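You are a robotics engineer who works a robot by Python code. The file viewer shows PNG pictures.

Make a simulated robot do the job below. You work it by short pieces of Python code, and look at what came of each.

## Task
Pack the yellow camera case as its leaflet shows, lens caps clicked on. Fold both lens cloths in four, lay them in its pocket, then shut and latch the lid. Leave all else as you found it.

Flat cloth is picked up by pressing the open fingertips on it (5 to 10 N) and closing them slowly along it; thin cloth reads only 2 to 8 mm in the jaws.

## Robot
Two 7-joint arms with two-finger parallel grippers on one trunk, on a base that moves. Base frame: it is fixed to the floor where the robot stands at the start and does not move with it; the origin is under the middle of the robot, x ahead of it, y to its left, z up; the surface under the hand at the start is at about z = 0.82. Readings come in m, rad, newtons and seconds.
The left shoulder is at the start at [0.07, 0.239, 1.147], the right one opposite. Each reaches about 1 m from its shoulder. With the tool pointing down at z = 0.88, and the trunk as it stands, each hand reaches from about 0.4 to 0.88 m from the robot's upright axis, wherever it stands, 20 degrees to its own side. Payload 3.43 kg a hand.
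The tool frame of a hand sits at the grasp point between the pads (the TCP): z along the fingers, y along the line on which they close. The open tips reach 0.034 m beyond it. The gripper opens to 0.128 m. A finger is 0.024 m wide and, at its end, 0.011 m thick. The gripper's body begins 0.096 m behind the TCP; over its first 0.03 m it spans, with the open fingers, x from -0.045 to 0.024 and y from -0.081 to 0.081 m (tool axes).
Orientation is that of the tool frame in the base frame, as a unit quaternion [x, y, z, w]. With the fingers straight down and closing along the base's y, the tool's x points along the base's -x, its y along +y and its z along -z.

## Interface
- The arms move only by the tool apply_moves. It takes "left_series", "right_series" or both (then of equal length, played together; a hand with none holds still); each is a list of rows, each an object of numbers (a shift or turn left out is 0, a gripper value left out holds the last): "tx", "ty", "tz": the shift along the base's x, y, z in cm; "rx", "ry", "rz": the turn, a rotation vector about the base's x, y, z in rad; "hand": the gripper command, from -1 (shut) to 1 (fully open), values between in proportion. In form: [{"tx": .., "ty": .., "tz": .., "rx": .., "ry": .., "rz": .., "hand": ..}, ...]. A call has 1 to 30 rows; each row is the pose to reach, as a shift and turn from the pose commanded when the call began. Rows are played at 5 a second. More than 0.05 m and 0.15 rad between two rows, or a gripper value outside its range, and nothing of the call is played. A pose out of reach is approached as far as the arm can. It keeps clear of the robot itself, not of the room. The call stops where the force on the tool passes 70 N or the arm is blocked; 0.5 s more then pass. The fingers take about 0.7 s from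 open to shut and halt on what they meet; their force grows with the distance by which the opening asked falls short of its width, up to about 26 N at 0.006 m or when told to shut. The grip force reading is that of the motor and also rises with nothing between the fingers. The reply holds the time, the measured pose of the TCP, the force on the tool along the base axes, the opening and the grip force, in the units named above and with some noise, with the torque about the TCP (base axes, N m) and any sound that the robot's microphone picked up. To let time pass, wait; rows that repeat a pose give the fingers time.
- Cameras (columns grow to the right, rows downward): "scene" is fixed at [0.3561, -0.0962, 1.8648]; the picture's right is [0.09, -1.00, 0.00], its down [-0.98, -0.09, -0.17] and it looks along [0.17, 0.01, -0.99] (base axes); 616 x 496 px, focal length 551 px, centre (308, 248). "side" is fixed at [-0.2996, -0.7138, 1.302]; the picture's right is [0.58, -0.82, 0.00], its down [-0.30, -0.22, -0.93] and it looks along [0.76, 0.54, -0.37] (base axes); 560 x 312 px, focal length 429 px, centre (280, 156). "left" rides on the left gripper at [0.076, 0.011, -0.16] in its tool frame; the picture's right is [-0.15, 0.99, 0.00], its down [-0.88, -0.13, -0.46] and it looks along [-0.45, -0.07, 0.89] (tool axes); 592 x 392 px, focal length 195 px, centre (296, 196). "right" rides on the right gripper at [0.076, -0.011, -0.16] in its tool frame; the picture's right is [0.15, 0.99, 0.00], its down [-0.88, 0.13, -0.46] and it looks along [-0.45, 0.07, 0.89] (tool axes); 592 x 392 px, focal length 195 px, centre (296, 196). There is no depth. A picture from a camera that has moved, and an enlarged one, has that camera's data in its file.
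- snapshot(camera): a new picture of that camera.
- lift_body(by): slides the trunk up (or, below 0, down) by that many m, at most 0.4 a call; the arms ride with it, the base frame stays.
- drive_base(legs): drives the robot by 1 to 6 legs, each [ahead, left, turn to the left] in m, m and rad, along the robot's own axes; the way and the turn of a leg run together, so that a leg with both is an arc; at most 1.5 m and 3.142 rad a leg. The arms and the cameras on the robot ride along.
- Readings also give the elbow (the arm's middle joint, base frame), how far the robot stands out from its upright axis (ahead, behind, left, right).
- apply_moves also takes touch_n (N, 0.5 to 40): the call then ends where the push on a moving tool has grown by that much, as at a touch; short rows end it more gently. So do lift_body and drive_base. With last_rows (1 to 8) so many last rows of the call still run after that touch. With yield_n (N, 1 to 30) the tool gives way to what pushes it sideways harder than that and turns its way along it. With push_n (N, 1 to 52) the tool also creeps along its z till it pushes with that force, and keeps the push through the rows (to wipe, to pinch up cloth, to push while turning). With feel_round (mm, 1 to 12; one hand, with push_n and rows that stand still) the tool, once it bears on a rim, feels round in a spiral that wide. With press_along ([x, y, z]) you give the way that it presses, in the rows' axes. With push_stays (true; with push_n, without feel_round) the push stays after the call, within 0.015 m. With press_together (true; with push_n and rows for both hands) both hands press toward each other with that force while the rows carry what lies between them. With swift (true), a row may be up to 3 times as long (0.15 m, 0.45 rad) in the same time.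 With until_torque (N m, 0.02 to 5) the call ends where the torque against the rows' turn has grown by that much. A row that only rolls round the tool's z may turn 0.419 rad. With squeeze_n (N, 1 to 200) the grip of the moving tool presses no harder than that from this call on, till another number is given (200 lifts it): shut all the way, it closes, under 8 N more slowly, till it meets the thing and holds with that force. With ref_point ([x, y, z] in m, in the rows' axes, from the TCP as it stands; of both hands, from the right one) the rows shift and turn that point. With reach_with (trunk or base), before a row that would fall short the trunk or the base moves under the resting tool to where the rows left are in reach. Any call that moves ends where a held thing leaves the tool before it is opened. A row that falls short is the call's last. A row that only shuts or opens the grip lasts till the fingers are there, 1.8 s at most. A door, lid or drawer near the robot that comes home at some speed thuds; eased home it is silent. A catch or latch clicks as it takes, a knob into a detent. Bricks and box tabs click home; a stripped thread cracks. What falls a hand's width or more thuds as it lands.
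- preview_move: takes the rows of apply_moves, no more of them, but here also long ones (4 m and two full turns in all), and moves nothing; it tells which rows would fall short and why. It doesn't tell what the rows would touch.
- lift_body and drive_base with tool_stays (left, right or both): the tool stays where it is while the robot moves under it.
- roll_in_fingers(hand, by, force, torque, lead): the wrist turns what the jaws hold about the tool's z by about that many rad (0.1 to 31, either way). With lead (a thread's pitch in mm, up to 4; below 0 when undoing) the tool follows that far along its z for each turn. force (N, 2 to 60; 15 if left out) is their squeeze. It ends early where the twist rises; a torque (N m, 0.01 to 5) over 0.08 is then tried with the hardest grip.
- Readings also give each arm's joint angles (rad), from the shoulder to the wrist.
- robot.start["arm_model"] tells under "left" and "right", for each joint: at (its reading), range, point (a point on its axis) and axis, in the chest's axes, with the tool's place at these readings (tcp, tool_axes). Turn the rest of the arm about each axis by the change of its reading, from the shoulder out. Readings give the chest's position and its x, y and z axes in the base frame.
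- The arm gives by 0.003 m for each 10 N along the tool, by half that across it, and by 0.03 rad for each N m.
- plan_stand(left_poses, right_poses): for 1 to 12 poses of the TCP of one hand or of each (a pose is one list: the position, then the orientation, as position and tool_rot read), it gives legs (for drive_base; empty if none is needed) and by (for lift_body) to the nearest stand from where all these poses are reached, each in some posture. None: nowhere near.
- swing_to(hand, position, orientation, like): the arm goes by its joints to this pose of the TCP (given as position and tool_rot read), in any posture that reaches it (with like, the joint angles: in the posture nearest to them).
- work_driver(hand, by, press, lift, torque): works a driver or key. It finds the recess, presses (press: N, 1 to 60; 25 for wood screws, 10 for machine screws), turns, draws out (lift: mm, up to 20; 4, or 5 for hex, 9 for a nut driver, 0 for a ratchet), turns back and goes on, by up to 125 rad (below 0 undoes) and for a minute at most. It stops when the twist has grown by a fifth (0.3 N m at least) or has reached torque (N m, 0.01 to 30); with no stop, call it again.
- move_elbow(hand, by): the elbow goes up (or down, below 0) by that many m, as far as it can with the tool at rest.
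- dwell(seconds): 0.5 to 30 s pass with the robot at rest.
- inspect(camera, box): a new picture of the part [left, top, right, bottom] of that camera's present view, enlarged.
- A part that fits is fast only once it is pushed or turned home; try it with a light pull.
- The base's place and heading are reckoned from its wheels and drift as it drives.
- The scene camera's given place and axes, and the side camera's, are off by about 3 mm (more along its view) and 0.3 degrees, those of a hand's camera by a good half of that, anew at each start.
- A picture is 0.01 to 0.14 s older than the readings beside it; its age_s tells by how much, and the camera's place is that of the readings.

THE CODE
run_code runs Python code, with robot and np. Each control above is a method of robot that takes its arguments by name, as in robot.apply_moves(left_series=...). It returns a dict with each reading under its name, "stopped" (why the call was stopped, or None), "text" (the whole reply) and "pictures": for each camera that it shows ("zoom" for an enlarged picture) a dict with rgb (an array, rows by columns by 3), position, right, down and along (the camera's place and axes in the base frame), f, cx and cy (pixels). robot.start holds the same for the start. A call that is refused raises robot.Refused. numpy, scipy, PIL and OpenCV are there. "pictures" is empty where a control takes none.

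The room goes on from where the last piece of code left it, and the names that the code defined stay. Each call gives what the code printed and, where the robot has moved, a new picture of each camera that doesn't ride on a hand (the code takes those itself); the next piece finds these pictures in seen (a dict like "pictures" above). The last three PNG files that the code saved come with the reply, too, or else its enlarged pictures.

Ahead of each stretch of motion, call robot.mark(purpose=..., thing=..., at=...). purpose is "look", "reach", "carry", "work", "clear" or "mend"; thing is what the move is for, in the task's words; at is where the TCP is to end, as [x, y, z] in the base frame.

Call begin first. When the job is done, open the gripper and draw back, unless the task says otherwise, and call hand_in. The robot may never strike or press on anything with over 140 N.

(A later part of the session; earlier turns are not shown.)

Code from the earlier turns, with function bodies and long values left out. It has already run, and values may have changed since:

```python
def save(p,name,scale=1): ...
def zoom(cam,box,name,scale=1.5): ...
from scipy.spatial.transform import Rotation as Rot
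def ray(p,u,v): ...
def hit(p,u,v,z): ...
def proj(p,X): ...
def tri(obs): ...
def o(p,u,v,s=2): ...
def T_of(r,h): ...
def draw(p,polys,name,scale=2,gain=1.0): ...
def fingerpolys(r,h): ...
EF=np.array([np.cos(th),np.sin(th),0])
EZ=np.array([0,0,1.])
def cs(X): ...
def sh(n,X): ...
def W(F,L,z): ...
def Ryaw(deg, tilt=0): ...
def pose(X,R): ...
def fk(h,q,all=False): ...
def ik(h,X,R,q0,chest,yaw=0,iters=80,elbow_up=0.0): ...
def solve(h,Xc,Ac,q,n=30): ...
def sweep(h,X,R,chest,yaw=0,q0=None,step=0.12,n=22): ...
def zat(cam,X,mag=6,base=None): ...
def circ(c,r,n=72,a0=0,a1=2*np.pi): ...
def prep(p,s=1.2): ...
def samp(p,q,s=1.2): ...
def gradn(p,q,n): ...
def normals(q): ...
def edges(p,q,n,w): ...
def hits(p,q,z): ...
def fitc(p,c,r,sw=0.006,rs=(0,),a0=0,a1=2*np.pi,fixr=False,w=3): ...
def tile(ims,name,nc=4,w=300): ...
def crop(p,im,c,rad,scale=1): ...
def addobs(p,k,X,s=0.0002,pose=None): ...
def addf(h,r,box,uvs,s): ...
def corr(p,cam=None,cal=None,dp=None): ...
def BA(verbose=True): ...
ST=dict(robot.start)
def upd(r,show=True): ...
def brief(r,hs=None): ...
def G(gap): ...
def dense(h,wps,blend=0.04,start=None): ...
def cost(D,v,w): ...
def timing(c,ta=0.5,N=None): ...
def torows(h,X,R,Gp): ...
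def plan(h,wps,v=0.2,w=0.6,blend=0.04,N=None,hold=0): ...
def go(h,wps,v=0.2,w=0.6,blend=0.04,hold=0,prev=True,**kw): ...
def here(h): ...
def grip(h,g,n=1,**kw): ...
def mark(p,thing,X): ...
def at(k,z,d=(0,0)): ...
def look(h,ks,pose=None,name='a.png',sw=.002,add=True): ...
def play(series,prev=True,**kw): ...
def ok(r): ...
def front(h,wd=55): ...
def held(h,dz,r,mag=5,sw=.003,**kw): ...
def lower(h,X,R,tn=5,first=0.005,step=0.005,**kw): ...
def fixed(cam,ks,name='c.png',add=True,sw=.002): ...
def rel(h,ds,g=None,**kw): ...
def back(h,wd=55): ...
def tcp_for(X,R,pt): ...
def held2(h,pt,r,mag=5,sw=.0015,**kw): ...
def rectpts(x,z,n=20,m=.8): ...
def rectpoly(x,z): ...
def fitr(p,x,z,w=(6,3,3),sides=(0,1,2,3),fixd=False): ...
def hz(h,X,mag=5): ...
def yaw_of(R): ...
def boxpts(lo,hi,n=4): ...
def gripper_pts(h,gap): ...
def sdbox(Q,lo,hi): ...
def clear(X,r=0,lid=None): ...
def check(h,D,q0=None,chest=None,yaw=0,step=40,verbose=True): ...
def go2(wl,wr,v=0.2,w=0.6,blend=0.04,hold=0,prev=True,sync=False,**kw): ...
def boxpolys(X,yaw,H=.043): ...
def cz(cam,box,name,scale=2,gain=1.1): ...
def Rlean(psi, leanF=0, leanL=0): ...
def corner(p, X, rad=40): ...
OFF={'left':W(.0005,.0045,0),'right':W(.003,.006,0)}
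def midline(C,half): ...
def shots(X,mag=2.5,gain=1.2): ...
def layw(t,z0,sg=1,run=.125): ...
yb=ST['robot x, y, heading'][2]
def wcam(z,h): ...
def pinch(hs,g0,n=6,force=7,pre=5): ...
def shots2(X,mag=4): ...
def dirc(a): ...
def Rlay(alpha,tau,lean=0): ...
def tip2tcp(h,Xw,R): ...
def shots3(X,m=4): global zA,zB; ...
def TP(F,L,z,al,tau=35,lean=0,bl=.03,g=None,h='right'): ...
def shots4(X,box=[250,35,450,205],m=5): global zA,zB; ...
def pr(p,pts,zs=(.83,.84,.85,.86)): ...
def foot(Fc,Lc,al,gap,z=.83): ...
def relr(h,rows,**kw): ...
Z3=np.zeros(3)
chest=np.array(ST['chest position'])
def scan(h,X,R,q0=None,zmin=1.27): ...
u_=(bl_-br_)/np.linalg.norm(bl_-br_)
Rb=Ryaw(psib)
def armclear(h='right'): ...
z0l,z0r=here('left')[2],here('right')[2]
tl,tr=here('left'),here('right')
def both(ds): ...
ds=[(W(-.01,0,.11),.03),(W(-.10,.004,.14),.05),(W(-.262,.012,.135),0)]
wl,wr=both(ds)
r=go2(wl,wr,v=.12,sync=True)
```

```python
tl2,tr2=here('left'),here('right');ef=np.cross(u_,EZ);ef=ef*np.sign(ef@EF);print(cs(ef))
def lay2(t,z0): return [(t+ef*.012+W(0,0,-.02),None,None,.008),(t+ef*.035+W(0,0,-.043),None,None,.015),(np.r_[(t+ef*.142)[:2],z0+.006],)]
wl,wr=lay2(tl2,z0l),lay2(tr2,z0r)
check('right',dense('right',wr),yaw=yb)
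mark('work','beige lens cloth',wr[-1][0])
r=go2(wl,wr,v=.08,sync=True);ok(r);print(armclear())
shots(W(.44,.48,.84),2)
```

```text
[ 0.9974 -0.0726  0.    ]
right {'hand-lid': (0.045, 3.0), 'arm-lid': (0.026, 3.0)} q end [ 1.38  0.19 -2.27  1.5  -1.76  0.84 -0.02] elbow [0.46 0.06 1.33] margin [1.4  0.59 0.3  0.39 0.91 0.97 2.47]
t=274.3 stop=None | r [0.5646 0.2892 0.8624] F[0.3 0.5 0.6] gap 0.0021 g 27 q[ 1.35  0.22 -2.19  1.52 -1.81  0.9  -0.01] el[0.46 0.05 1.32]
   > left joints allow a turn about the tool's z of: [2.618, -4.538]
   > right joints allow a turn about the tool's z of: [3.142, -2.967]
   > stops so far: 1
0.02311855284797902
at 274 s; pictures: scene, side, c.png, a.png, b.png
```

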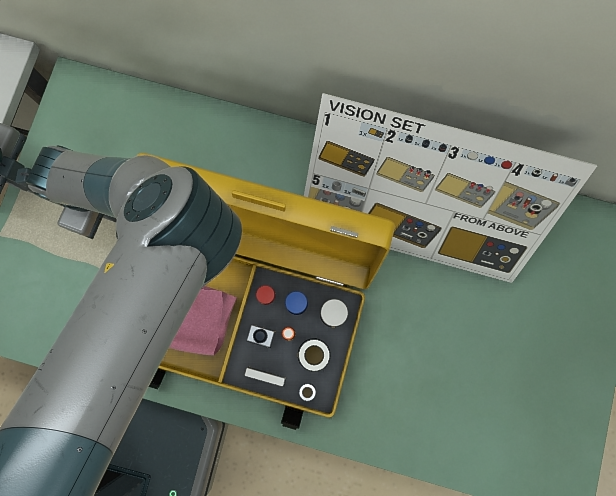

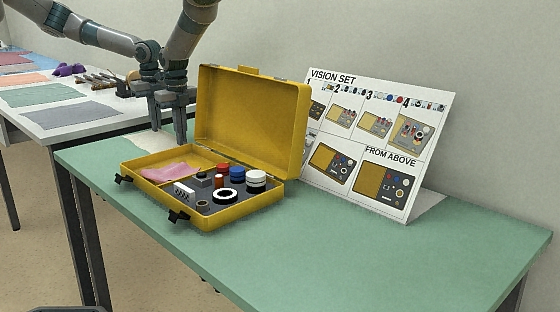

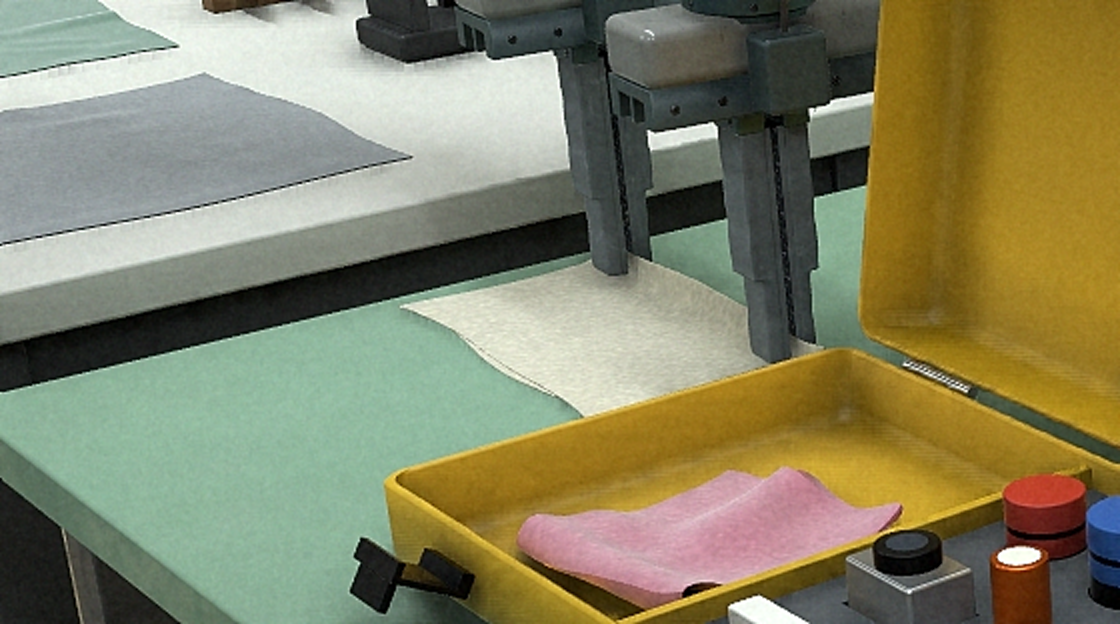

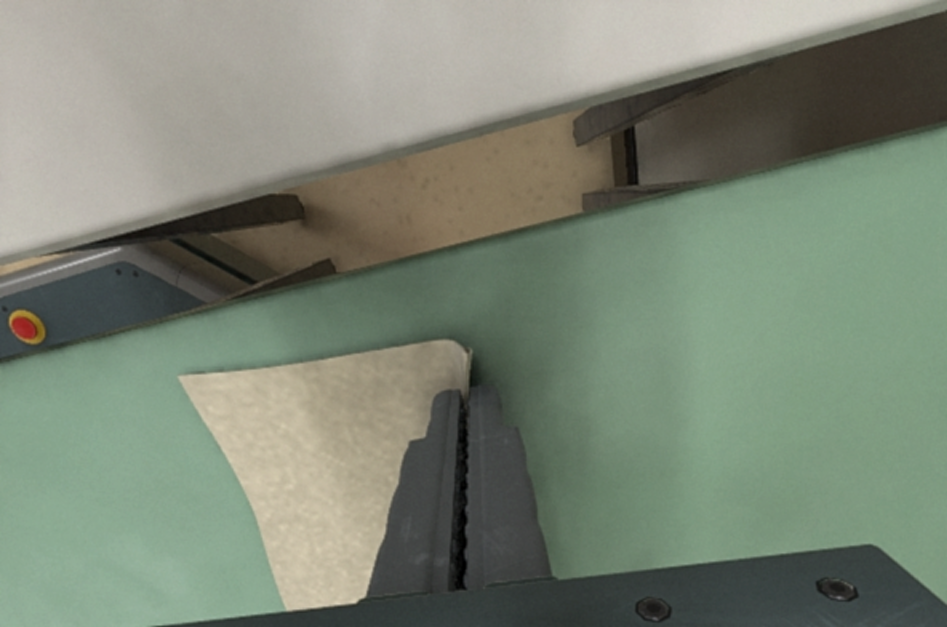

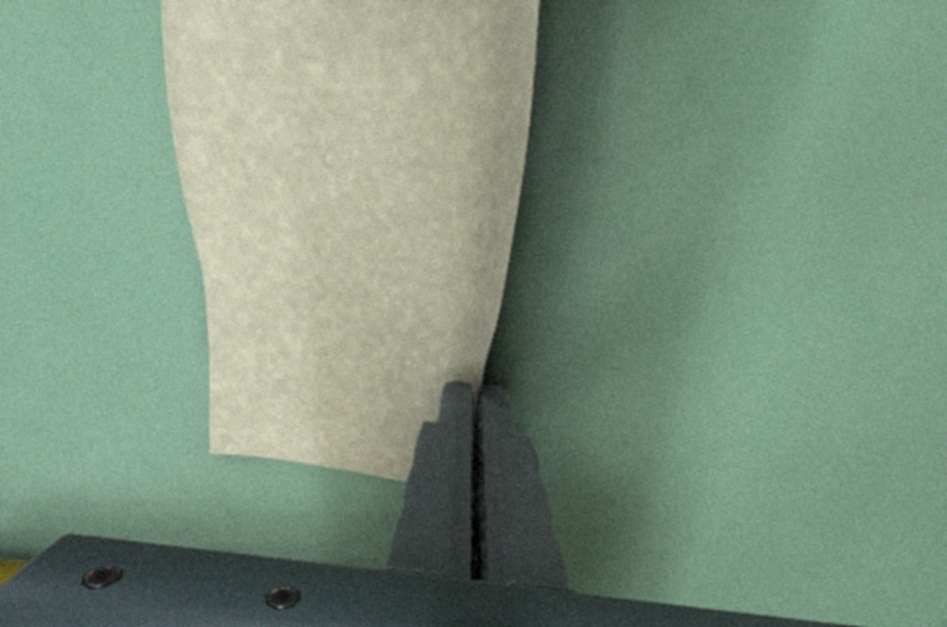

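```python
def handdist(wl,wr,n=25):
    Dl,Dr=dense('left',wl),dense('right',wr);best=(9,0)
    for s in np.linspace(0,1,n):
        P=[]
        for h,D in(('left',Dl),('right',Dr)):
            i=int(s*(len(D[0])-1));Q,r_=gripper_pts(h,(D[2][i]+1)*.064);P.append((D[0][i]+D[1][i].apply(Q),np.broadcast_to(r_,len(Q))))
        d=np.linalg.norm(P[0][0][:,None]-P[1][0][None],axis=2)-P[0][1][:,None]-P[1][1][None]
        if d.min()<best[0]: best=(round(float(d.min()),3),round(float(s),2))
    return best
tl3,tr3=here('left'),here('right')
mid=((tl3-OFF['left'])+(tr3-OFF['right']))/2-u_*.003;sh('mid',mid);m=cs(mid)
al=175.8
wl=[(tl3+ef*.008+W(0,0,.002),Rb,G(.03),.002),(tl3+ef*.01+W(0,.0,.045),Rb,G(.035),.02),TP(m[0]+.025,m[1]+.06,.885,45,g=G(.06),h='left',tau=0,bl=.04),TP(m[0]+.008,m[1],.865,al-180,0,g=G(.08),h='left')]
wr=[(tr3+ef*.008+W(0,0,.002),Rb,G(.03),.002),(tr3+ef*.004+W(0,0,.045),Rb,G(.035),.02),TP(m[0]-.09,m[1]-.06,.90,140,15,g=G(.045),bl=.04),TP(m[0]-.105,m[1]+.007,.905,al,25,g=G(.05))]
print(handdist(wl,wr))
ql=check('left',dense('left',wl),yaw=yb);qr=check('right',dense('right',wr),yaw=yb)
go2(wl,wr,v=.15,w=.7,sync=True,prev='only')
# the later clamp and lay
R1=Rlay(al,25);st=(wr[-1][0],R1)
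w2=[TP(m[0]-.045,m[1]+.003,.845,al,25),TP(.42,.43,.975,al,10),TP(.37,.29,.955,180,8),TP(.368,.135,.85,180,8)]
check('right',dense('right',w2,start=st),q0=qr,yaw=yb)
```

```text
mid [0.5823 0.3689 0.8612] case axes [0.5053 0.4688 0.8612]
(0.021, 0.54)
left {} q end [ 1.13  0.29 -1.72  1.49  1.15 -1.28 -1.94] elbow [0.53 0.69 1.24] margin [1.84 0.69 0.84 0.95 1.71 0.61 1.06]
right {'hand-lid': (0.043, 1.0), 'arm-lid': (0.021, 0.8)} q end [ 1.56 -0.22 -2.45  1.97 -2.31  1.15 -0.49] elbow [0.49 0.23 1.4 ] margin [1.41 0.18 0.11 0.54 0.55 0.85 2.51]
18 rows: every row is in reach
right {'hand-case': (-0.013, 4.0)} q end [ 1.59  0.57 -2.81  2.13 -2.72  0.7  -0.9 ] elbow [ 0.39 -0.09  1.41] margin [ 1.17  0.18 -0.25  0.23  0.15  0.85  2.1 ]
at 274 s; pictures: scene, side
```

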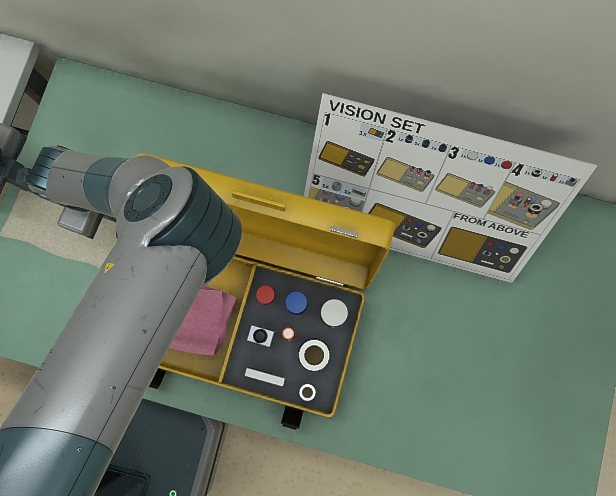

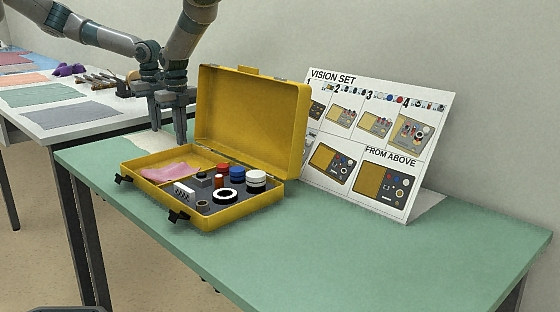

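```python
mark('reach','beige lens cloth',wl[-1][0]-[0,0,.04])
r=go2(wl,wr,v=.15,w=.7,sync=True);ok(r)
def hsnap(h,box=None,name=None,polys=[],sc=2,gain=1.1):
    z=robot.inspect(camera=h,box=box)['pictures']['zoom'] if box else robot.snapshot(camera=h)['pictures'][h]
    z['cam']=h;z=wcam(corr(z),h)
    if name: draw(z,polys,name,sc,gain)
    return z
zL=hsnap('left',[136,70,456,282],'a.png');zB=hsnap('right',[136,70,456,282],'b.png')
zA=corr(zat('side',W(.45,.47,.85),4));draw(zA,[],'c.png',2,1.1)
```

```text
t=279.2 stop=None | r [0.4703 0.4042 0.9362] F[ 0.  -0.5 -0.2] gap 0.0490 g 0 q[ 1.43 -0.09 -2.3   1.98 -2.35  1.34 -0.65] el[0.48 0.18 1.35]
   > left joints allow a turn about the tool's z of: [1.047, -5.236]
   > right joints allow a turn about the tool's z of: [4.363, -2.618]
   > stops so far: 1
at 279 s; pictures: scene, side, a.png, b.png, c.png
```

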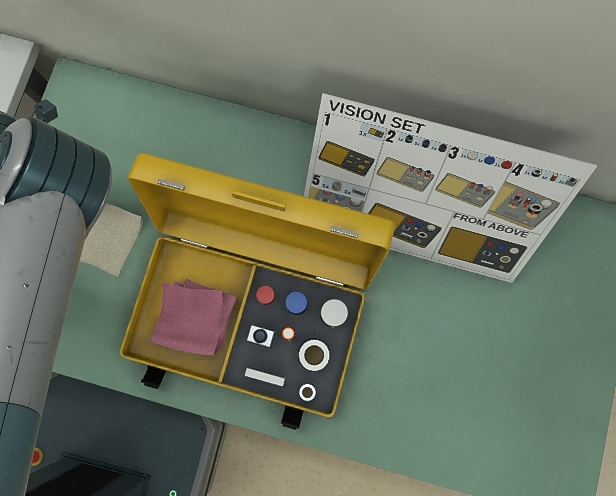

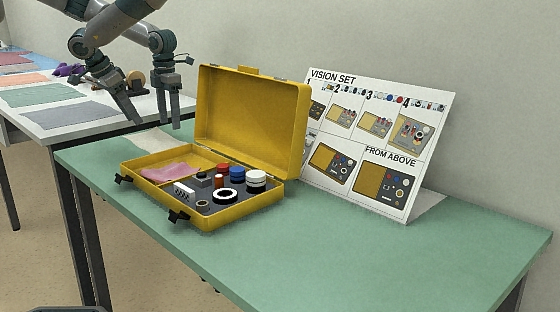

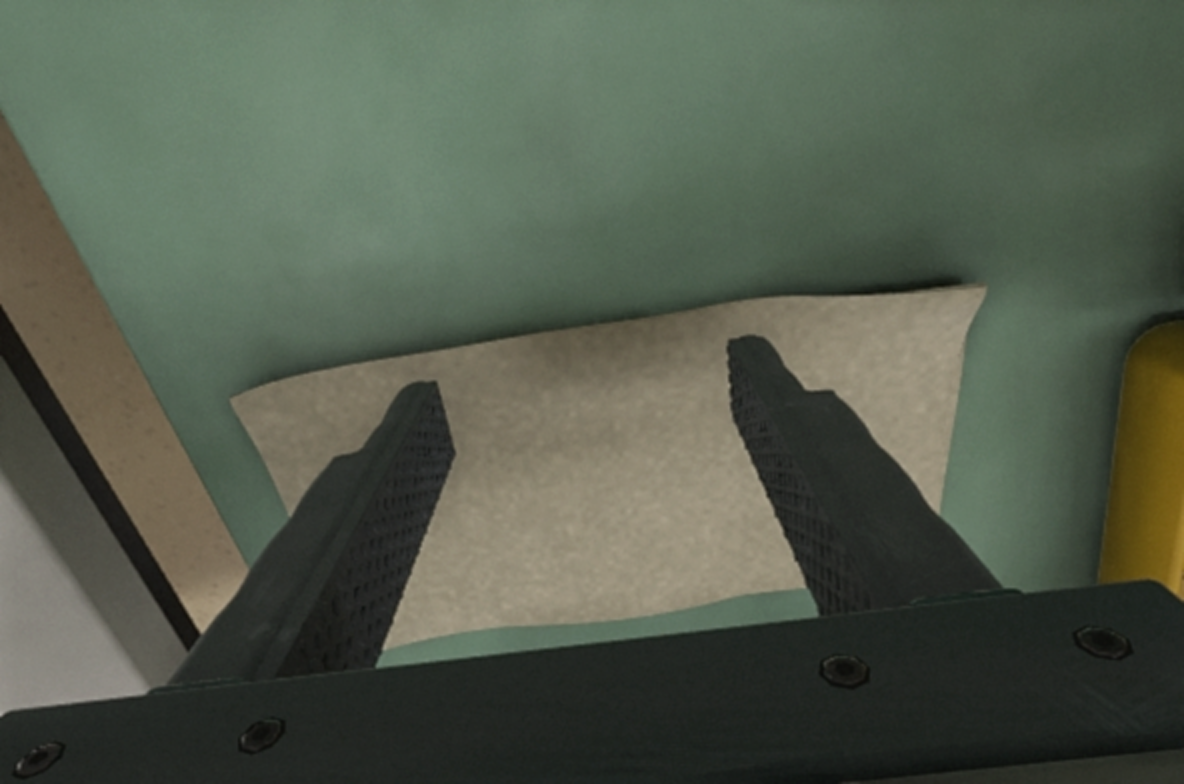

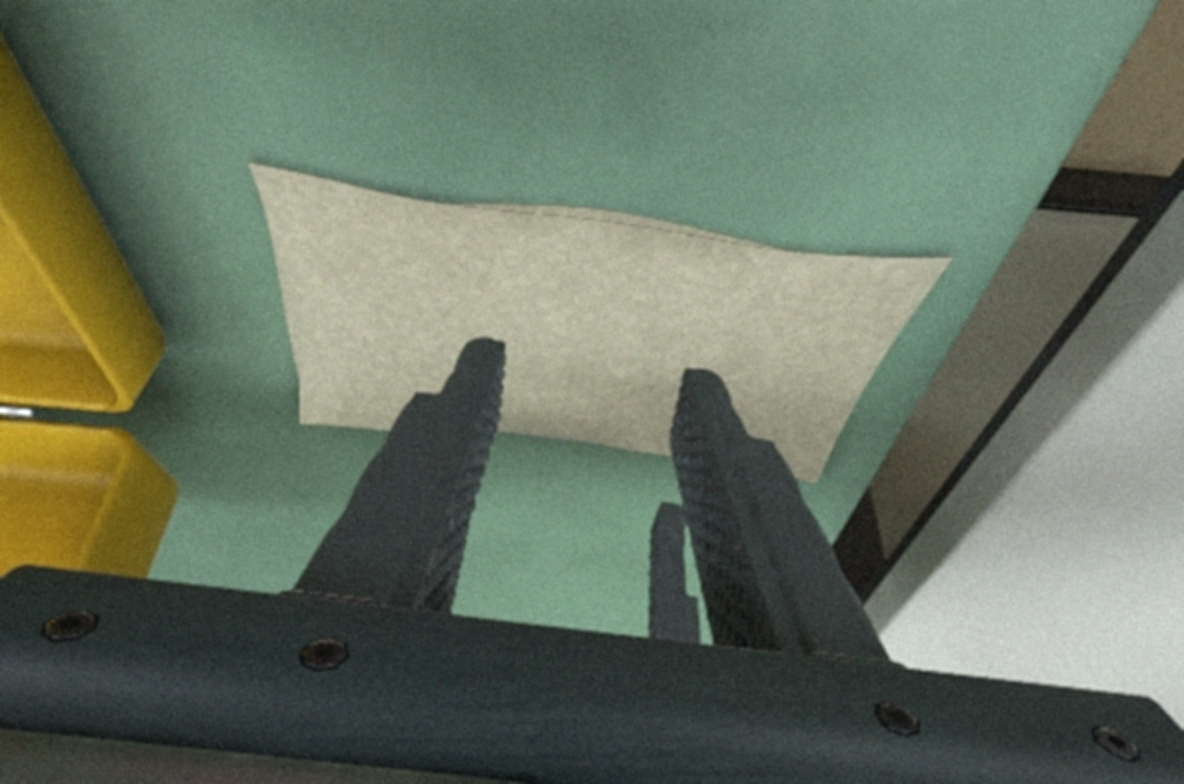

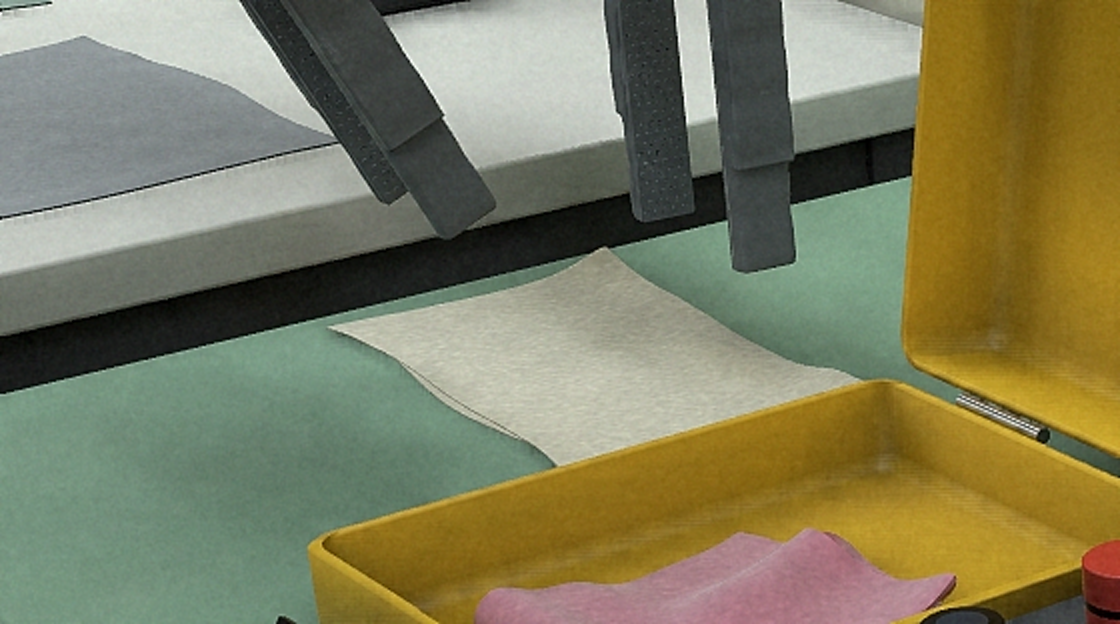

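```python
cL=tri([o(zL,230,401),o(zB,818,483)]);cR=tri([o(zL,987,285),o(zB,301,423)]);print(cL,cR);sh('cL',cL[0]);sh('cR',cR[0])
fL=hit(zB,952/2,258/2,.823);fR=hit(zB,250/2,163/2,.823);sh('fL',fL);sh('fR',fR)
pr(zL,{'m':(600,324),'a':(440,350),'b':(745,299)},(.824,.828,.832))
pr(zB,{'m':(560,440),'a':(660,453),'b':(505,434),'hem':(585,207)},(.824,.828,.832))
```

```text
(array([0.6229, 0.4832, 0.8316]), [0.7, 0.7]) (array([0.5635, 0.2435, 0.8347]), [0.1, 0.1])
cL [0.6229 0.4832 0.8316] case axes [0.5244 0.5887 0.8316]
cR [0.5635 0.2435 0.8347] case axes [0.5097 0.3422 0.8347]
fL [0.5025 0.5174 0.823 ] case axes [0.3998 0.6003 0.823 ]
fR [0.445  0.2766 0.823 ] case axes [0.3871 0.353  0.823 ]
m [[0.521, 0.461], [0.522, 0.461], [0.523, 0.461]]
a [[0.524, 0.516], [0.525, 0.515], [0.526, 0.513]]
b [[0.519, 0.414], [0.52, 0.414], [0.521, 0.415]]
m [[0.518, 0.462], [0.514, 0.463], [0.509, 0.463]]
a [[0.522, 0.512], [0.517, 0.511], [0.512, 0.51]]
b [[0.518, 0.436], [0.513, 0.436], [0.508, 0.437]]
hem [[0.392, 0.468], [0.389, 0.468], [0.387, 0.469]]
at 279 s; pictures: none, as the robot has not moved
```

```python
al=176.6
w1=[TP(.5065,.4665,.828,al-180,0,g=G(.08),h='left')]
r=go('left',w1,v=.08)
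mark('work','beige lens cloth',w1[-1][0])
r=pinch(['left'],.08,n=7,force=5,pre=5);print(ST['left_position'],ST['left_finger_gap'],ST['left_finger_force'],ST['left_ft_force'])
zL=hsnap('left',[176,70,416,230],'a.png');zB=hsnap('right',[176,90,416,250],'b.png')
zA=corr(zat('side',W(.47,.47,.85),5));draw(zA,[],'c.png',2,1.1)
```

```text
t=280.6 stop=None | r [0.4702 0.4039 0.9362] F[ 0.2 -0.6 -0.2] gap 0.0490 g 0 q[ 1.43 -0.09 -2.3   1.98 -2.35  1.34 -0.65] el[0.48 0.18 1.35]
   > left joints allow a turn about the tool's z of: [1.047, -4.538]
   > stops so far: 1
t=288.9 stop=None | r [0.4701 0.4039 0.9362] F[ 0.2 -0.3 -0.2] gap 0.0490 g 0 q[ 1.43 -0.09 -2.3   1.98 -2.35  1.34 -0.65] el[0.48 0.18 1.35]
   > left_mean force: [-0.02, 0.4, 4.29]
   > right_mean force: [0.11, -0.46, -0.27]
   > left joints allow a turn about the tool's z of: [1.047, -4.363]
   > stops so far: 1
[0.5843, 0.3703, 0.855] 0.0032 3.6 [-0.4, 0.7, 4.3]
at 289 s; pictures: scene, side, a.png, b.png, c.png
```

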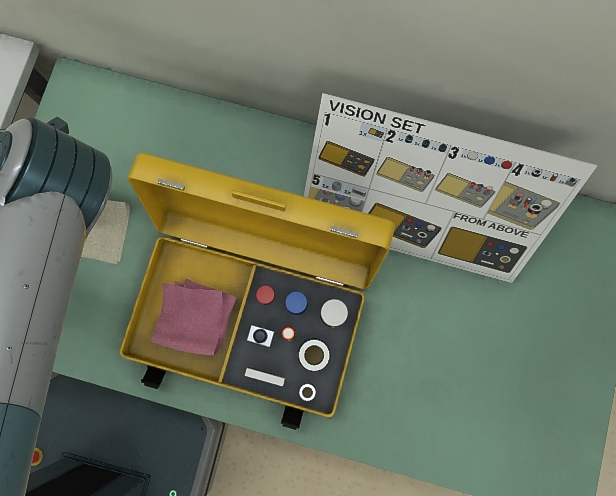

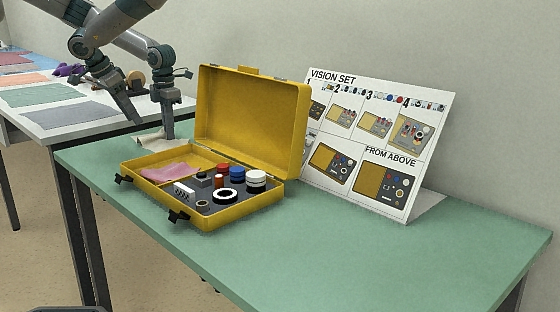

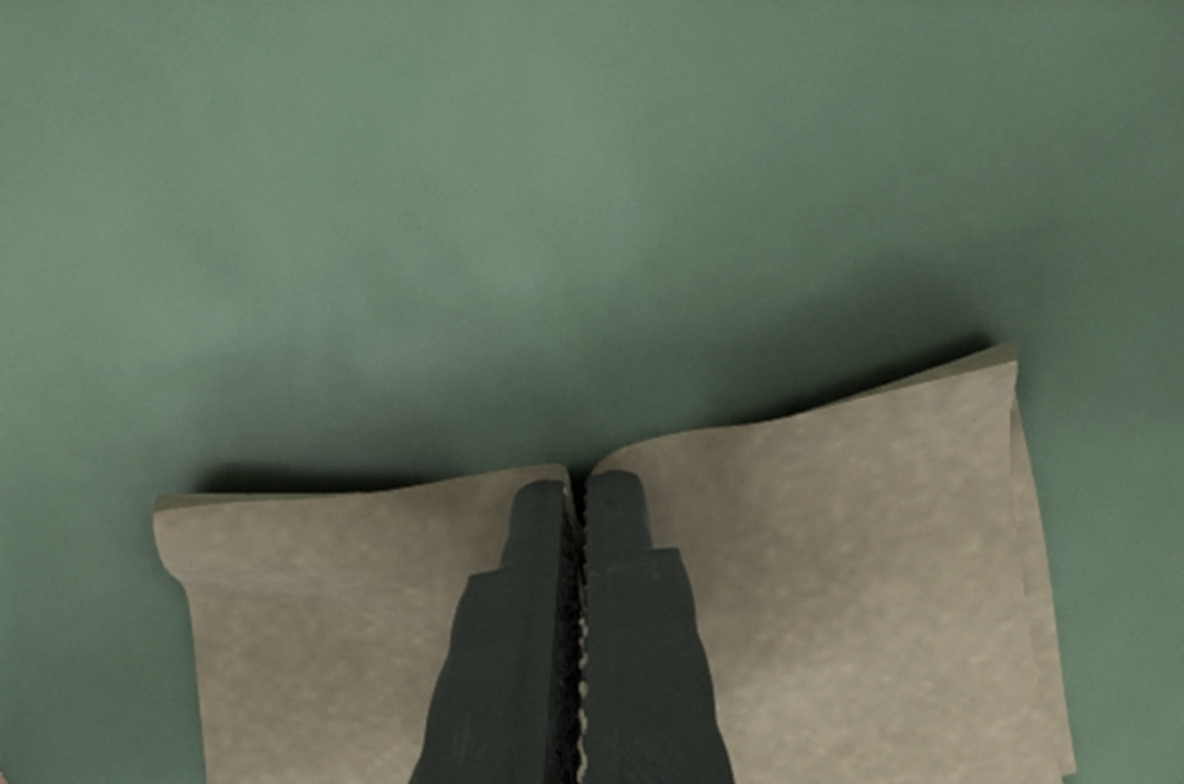

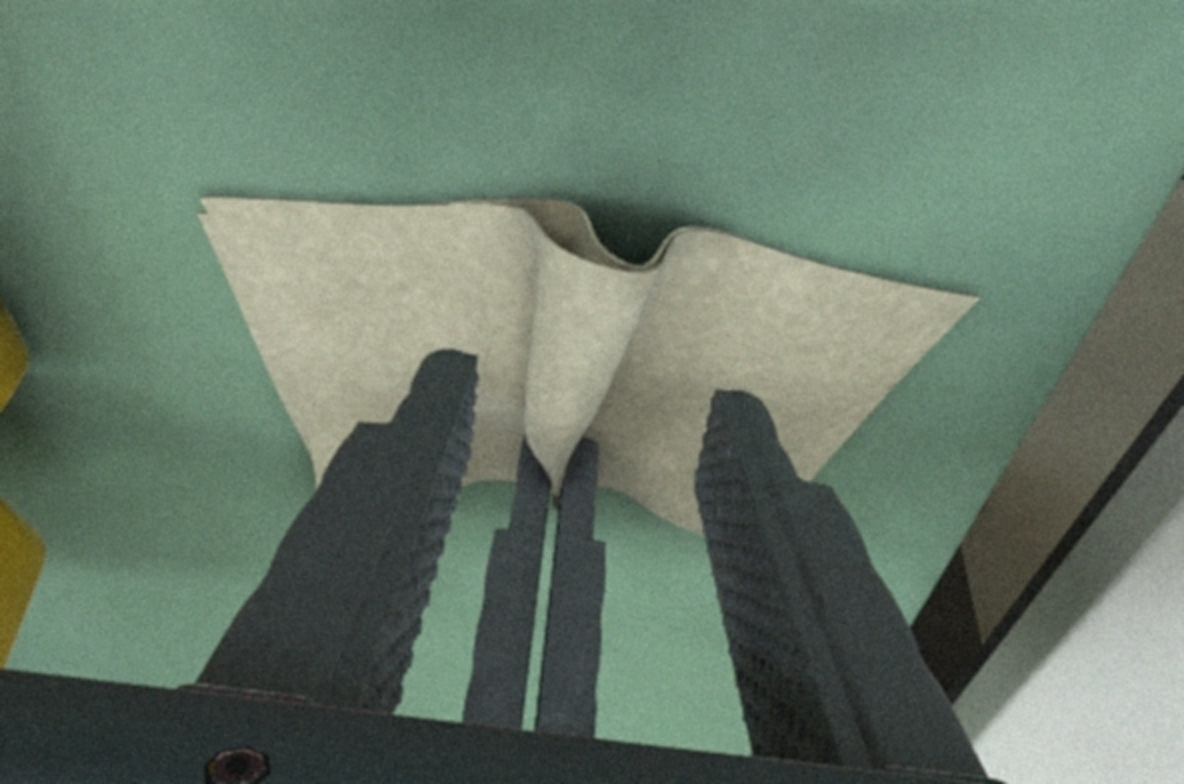

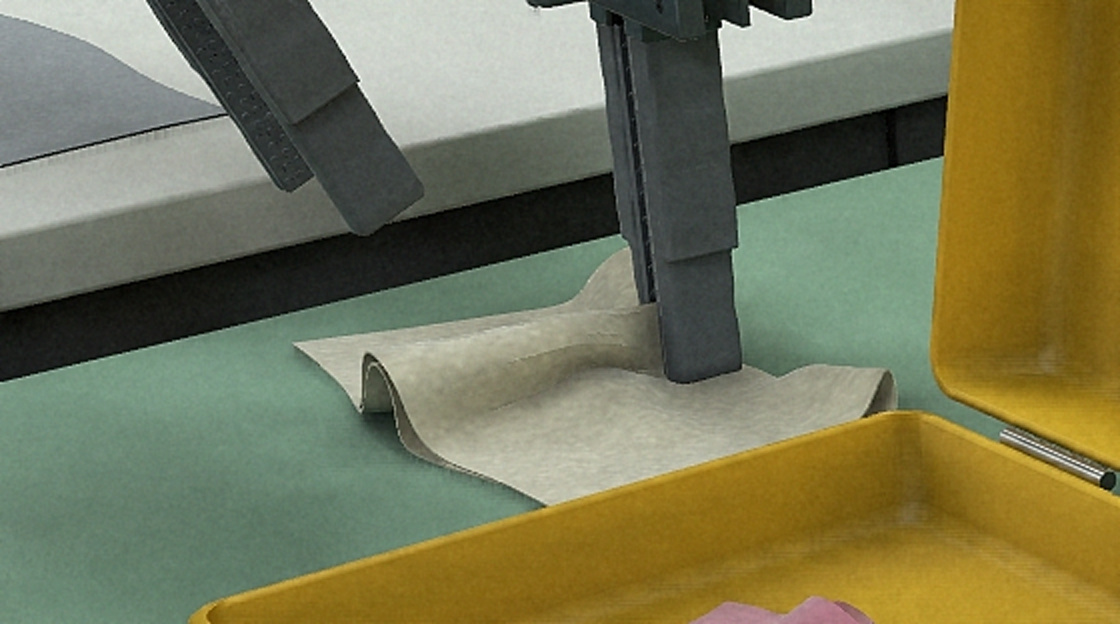

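```python
Rm=tri([o(zB,630,270),o(zA,371,353)]);print(Rm);sh('mouth top',Rm[0])
pr(zB,{'midL':(528,360),'midR':(620,360),'mouthL':(535,220),'mouthR':(672,235),'cR':(202,199),'cL':(980,298)},(.824,.835,.845))
tL,RL=T_of(ST,'left');tipL=tL+RL.apply([0,0,.034])
def leanleft(deg,dz):
    R=Rot.from_rotvec(dirc(al-90)*np.radians(deg))*RL;return (tipL+[0,0,dz]-R.apply([0,0,.034]),R)
for ln,tau in((0,25),(8,15),(12,10),(10,15)):
    wl=[leanleft(ln,.008)];wr=[TP(.445,.472,.875,al,tau,bl=.015),TP(.455,.471,.827,al,tau)]
    print(ln,tau,handdist(wl,wr),cs(-wl[0][1].apply([0,0,1])))
for tau in(10,15,20):
    w=TP(.368,.135,.85,180,tau);out=sweep('right',w[0],w[1],chest,yb,ST['right_joint angles']);b_=max(out,key=lambda a:a[0]);print(tau,round(b_[0],2),b_[1]+1,np.round(b_[2],2))
```

```text
(array([0.4829, 0.4009, 0.8492]), [0.6, 0.6])
mouth top [0.4829 0.4009 0.8492] case axes [0.4017 0.4821 0.8492]
midL [[0.458, 0.454], [0.448, 0.455], [0.438, 0.456]]
midR [[0.454, 0.483], [0.444, 0.483], [0.435, 0.482]]
mouthL [[0.406, 0.456], [0.399, 0.457], [0.392, 0.458]]
mouthR [[0.407, 0.493], [0.4, 0.493], [0.393, 0.492]]
cR [[0.409, 0.363], [0.401, 0.369], [0.394, 0.374]]
cL [[0.419, 0.583], [0.411, 0.578], [0.403, 0.573]]
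0 25 (0.017, 1.0) [-0.0041  0.0017  1.    ]
8 15 (0.011, 1.0) [ 0.1349 -0.0065  0.9908]
12 10 (0.008, 0.96) [ 0.2035 -0.0106  0.979 ]
10 15 (0.015, 1.0) [ 0.1693 -0.0086  0.9855]
10 0.35 5 [ 0.79  1.02 -1.62  2.15 -2.52  1.19 -1.77]
15 0.2 5 [ 0.54  1.02 -1.37  2.18 -2.66  1.25 -1.83]
20 0.06 5 [ 0.3   1.   -1.13  2.21 -2.8   1.27 -1.89]
at 289 s; pictures: none, as the robot has not moved
```

```python
ll=leanleft(14,.006);wl=[(ll[0],ll[1],None,0),(ll[0],ll[1])];wr=[TP(.432,.472,.885,al,17,bl=.015,g=G(.052)),TP(.455,.4695,.828,al,12,g=G(.052))]
print(handdist(wl,wr));check('right',dense('right',wr),yaw=yb);check('left',dense('left',wl),yaw=yb)
mark('reach','beige lens cloth',wr[-1][0])
r=go2(wl,wr,v=.09,w=.35,sync=True);ok(r);print(ST['left_finger_gap'],ST['left_finger_force'])
zB=hsnap('right',[196,80,396,215],'b.png')
zA=corr(zat('side',W(.47,.47,.85),5));draw(zA,[],'c.png',2,1.1)
```

```text
(0.018, 1.0)
right {} q end [ 1.36 -0.01 -2.31  1.63 -2.13  0.95 -1.07] elbow [0.48 0.15 1.32] margin [1.53 0.32 0.25 0.54 0.51 0.68 1.93]
left {} q end [ 1.07  0.17 -1.68  1.15  1.38 -1.35 -2.21] elbow [0.51 0.64 1.22] margin [1.9  0.57 0.83 1.09 1.48 0.66 0.79]
t=291.4 stop=None | r [0.5303 0.3856 0.8612] F[-0.2  0.9  0.2] gap 0.0520 g 0 q[ 1.31  0.04 -2.22  1.64 -2.18  1.04 -1.11] el[0.47 0.13 1.3 ]
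   > left joints allow a turn about the tool's z of: [0.698, -5.585]
   > right joints allow a turn about the tool's z of: [4.887, -2.094]
   > stops so far: 1
0.0032 3.5
at 291 s; pictures: scene, side, b.png, c.png
```

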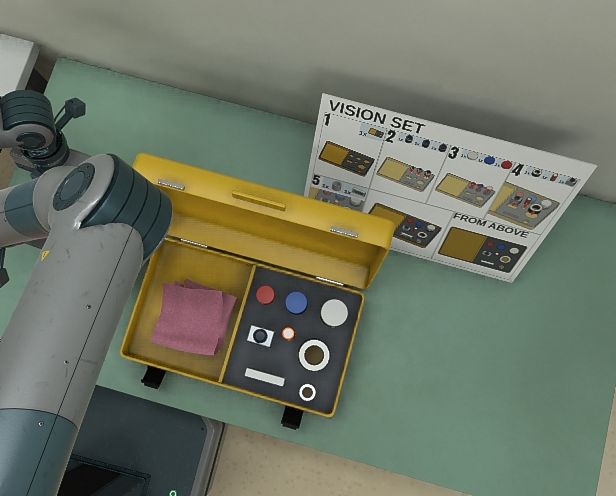

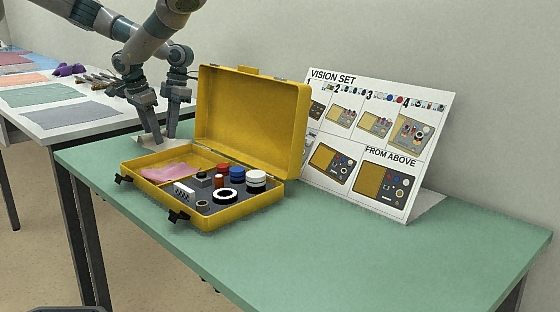

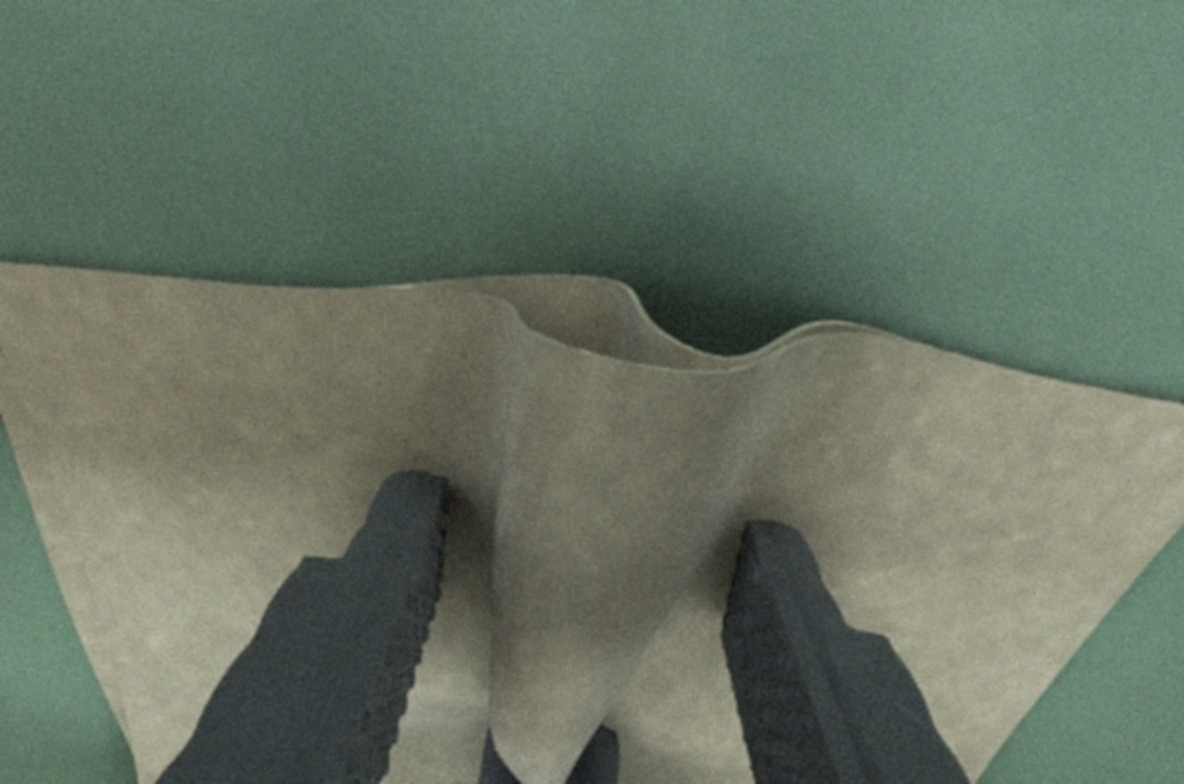

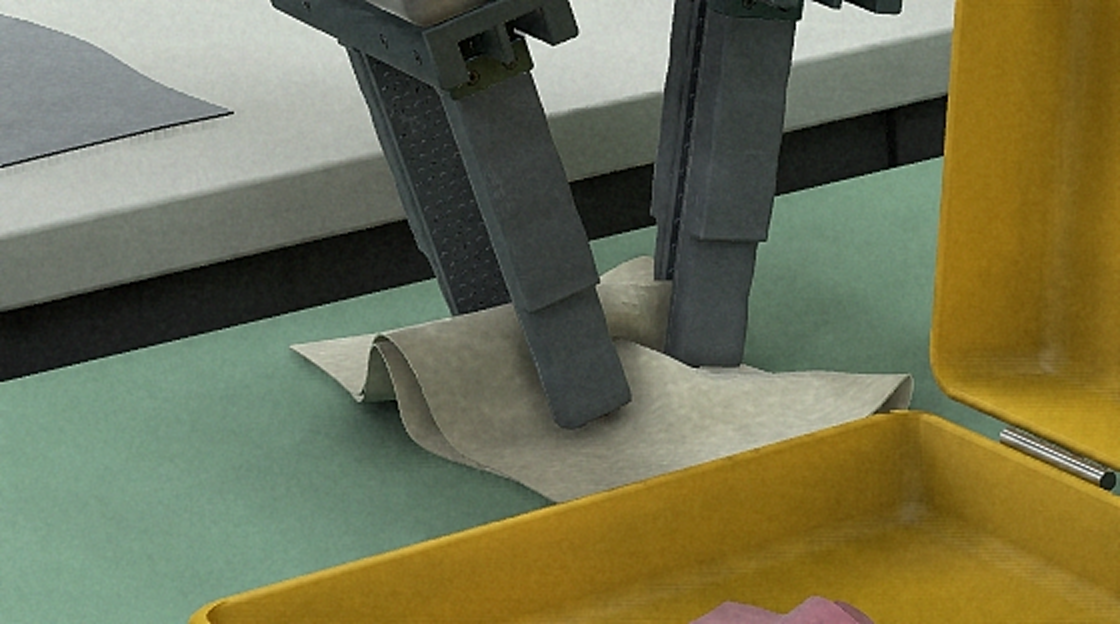

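```python
d=W(0,.0025,0)
r=relr('right',[(d*.6,Z3,G(.036)),(d,Z3,G(.022)),(d,Z3,G(.012)),(d,Z3,-1.)]);ok(r)
zB=hsnap('right',[196,80,396,215],'b.png')
zA=corr(zat('side',W(.47,.47,.85),5));draw(zA,[],'c.png',2,1.1)
```

```text
t=297.5 stop=None | r [0.5307 0.3878 0.8615] F[-0.9 -1.3  2.1] gap 0.0039 g 4 q[ 1.31  0.03 -2.22  1.63 -2.17  1.04 -1.12] el[0.47 0.13 1.3 ]
   > left_mean force: [1.19, 0.75, 0.65]
   > right_mean force: [-0.9, -1.07, 1.98]
   > right joints allow a turn about the tool's z of: [4.887, -2.094]
   > stops so far: 1
at 298 s; pictures: scene, side, b.png, c.png
```

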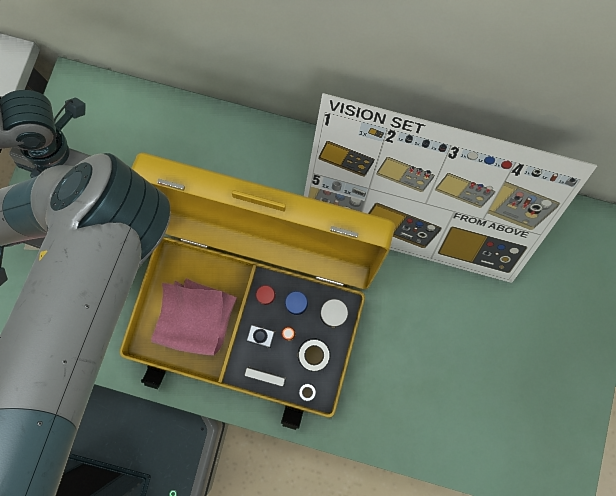

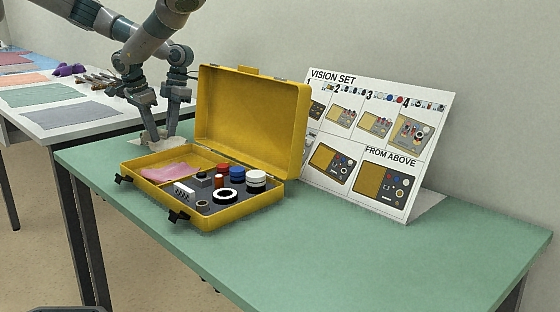

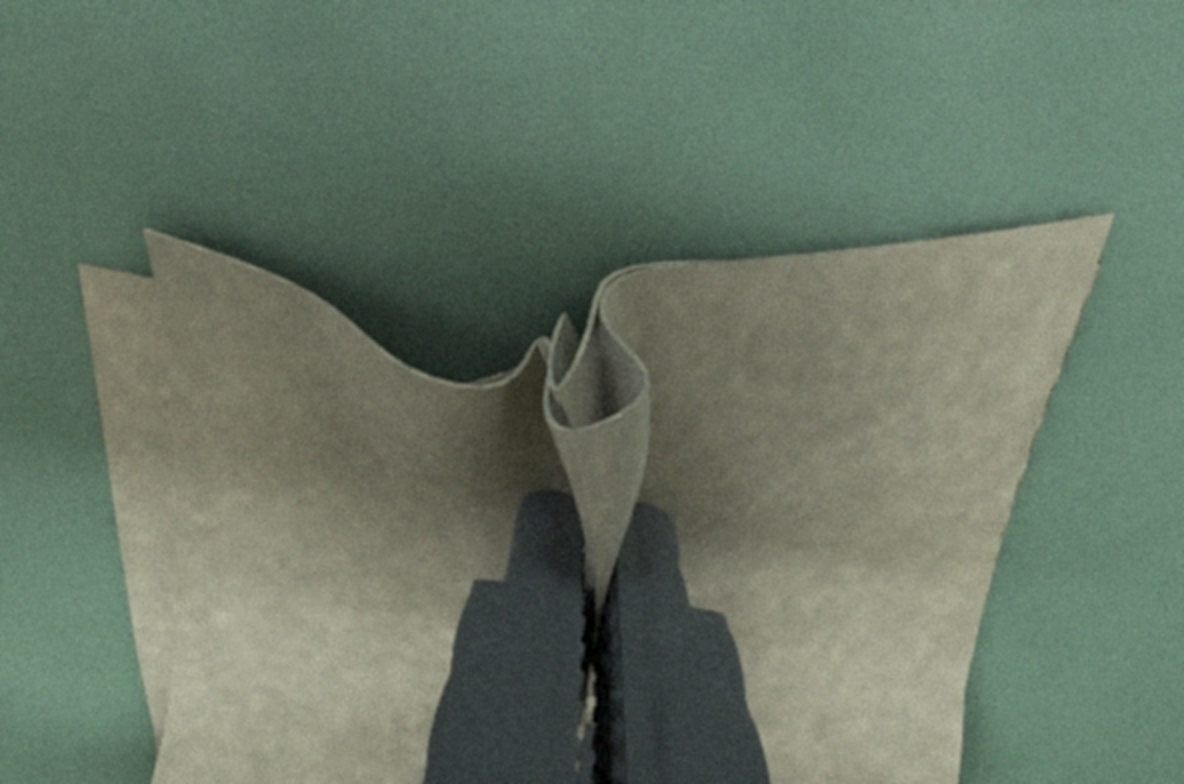

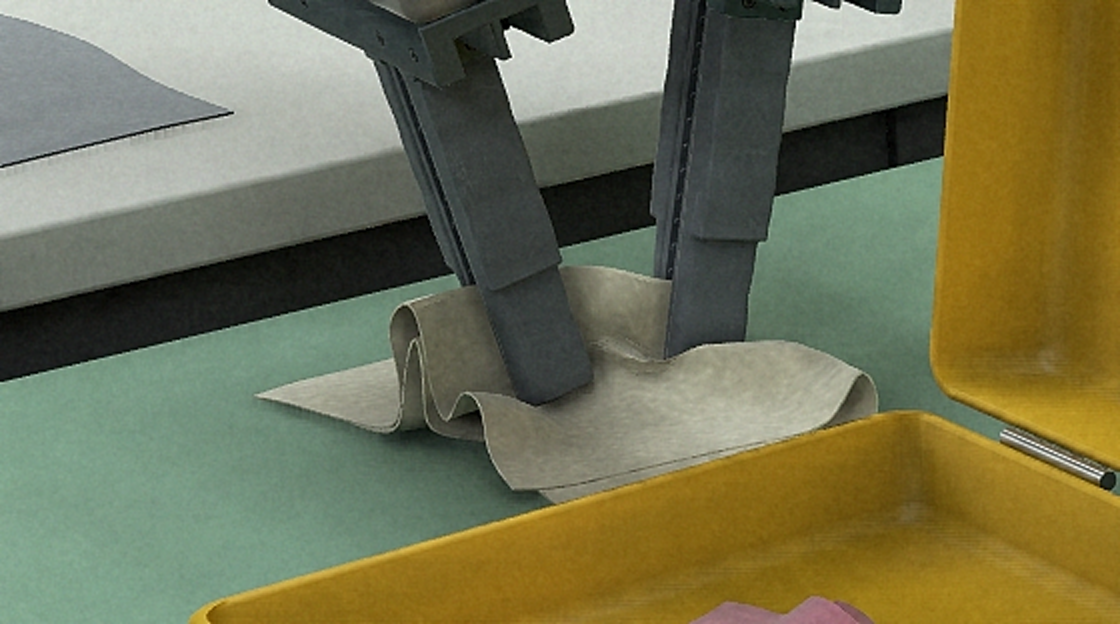

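```python
tL,RL=T_of(ST,'left');tR,RR=T_of(ST,'right');axl=-RL.apply([0,0,1])
wl=[(tL+W(.001,0,.001),RL,G(.024),.001),(tL+W(.045,0,.02),RL,G(.026),.02),(tL+W(.06,.03,.09),Rlay(al-180,0),G(.026),.03),(tL+W(.02,.10,.15),Rlay(20,0),G(.026))]
wr=[(tR,RR,-1.,0),(tR+W(0,0,.002),RR,-1.,0),(tR+W(-.012,-.005,.06),RR,-1.,.03),TP(.40,.44,.955,al,12,g=-1.)]
print(handdist(wl,wr));check('right',dense('right',wr),yaw=yb);check('left',dense('left',wl),yaw=yb)
mark('work','beige lens cloth',wr[-1][0])
r=go2(wl,wr,v=.1,w=.5,sync=True);ok(r)
zB=hsnap('right',[196,50,396,215],'b.png')
zA=corr(zat('side',W(.40,.44,.91),4.5));draw(zA,[],'c.png',2,1.1)
```

```text
(0.017, 0.0)
right {} q end [ 1.51  0.13 -2.15  2.05 -2.12  1.21 -0.94] elbow [0.48 0.09 1.38] margin [1.46 0.43 0.34 0.46 0.7  0.8  1.87]
left {} q end [ 1.25  0.52 -1.6   1.7   1.27 -1.42 -1.61] elbow [0.53 0.78 1.3 ] margin [1.72 0.53 0.89 0.81 1.44 0.58 0.68]
t=301.0 stop=None | r [0.4714 0.3672 0.9878] F[ 0.3  0.6 -0.5] gap 0.0028 g 26 q[ 1.51  0.13 -2.14  2.06 -2.12  1.23 -0.94] el[0.48 0.09 1.38]
   > left joints allow a turn about the tool's z of: [1.396, -4.887]
   > right joints allow a turn about the tool's z of: [4.712, -2.443]
   > stops so far: 1
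at 301 s; pictures: scene, side, b.png, c.png
```

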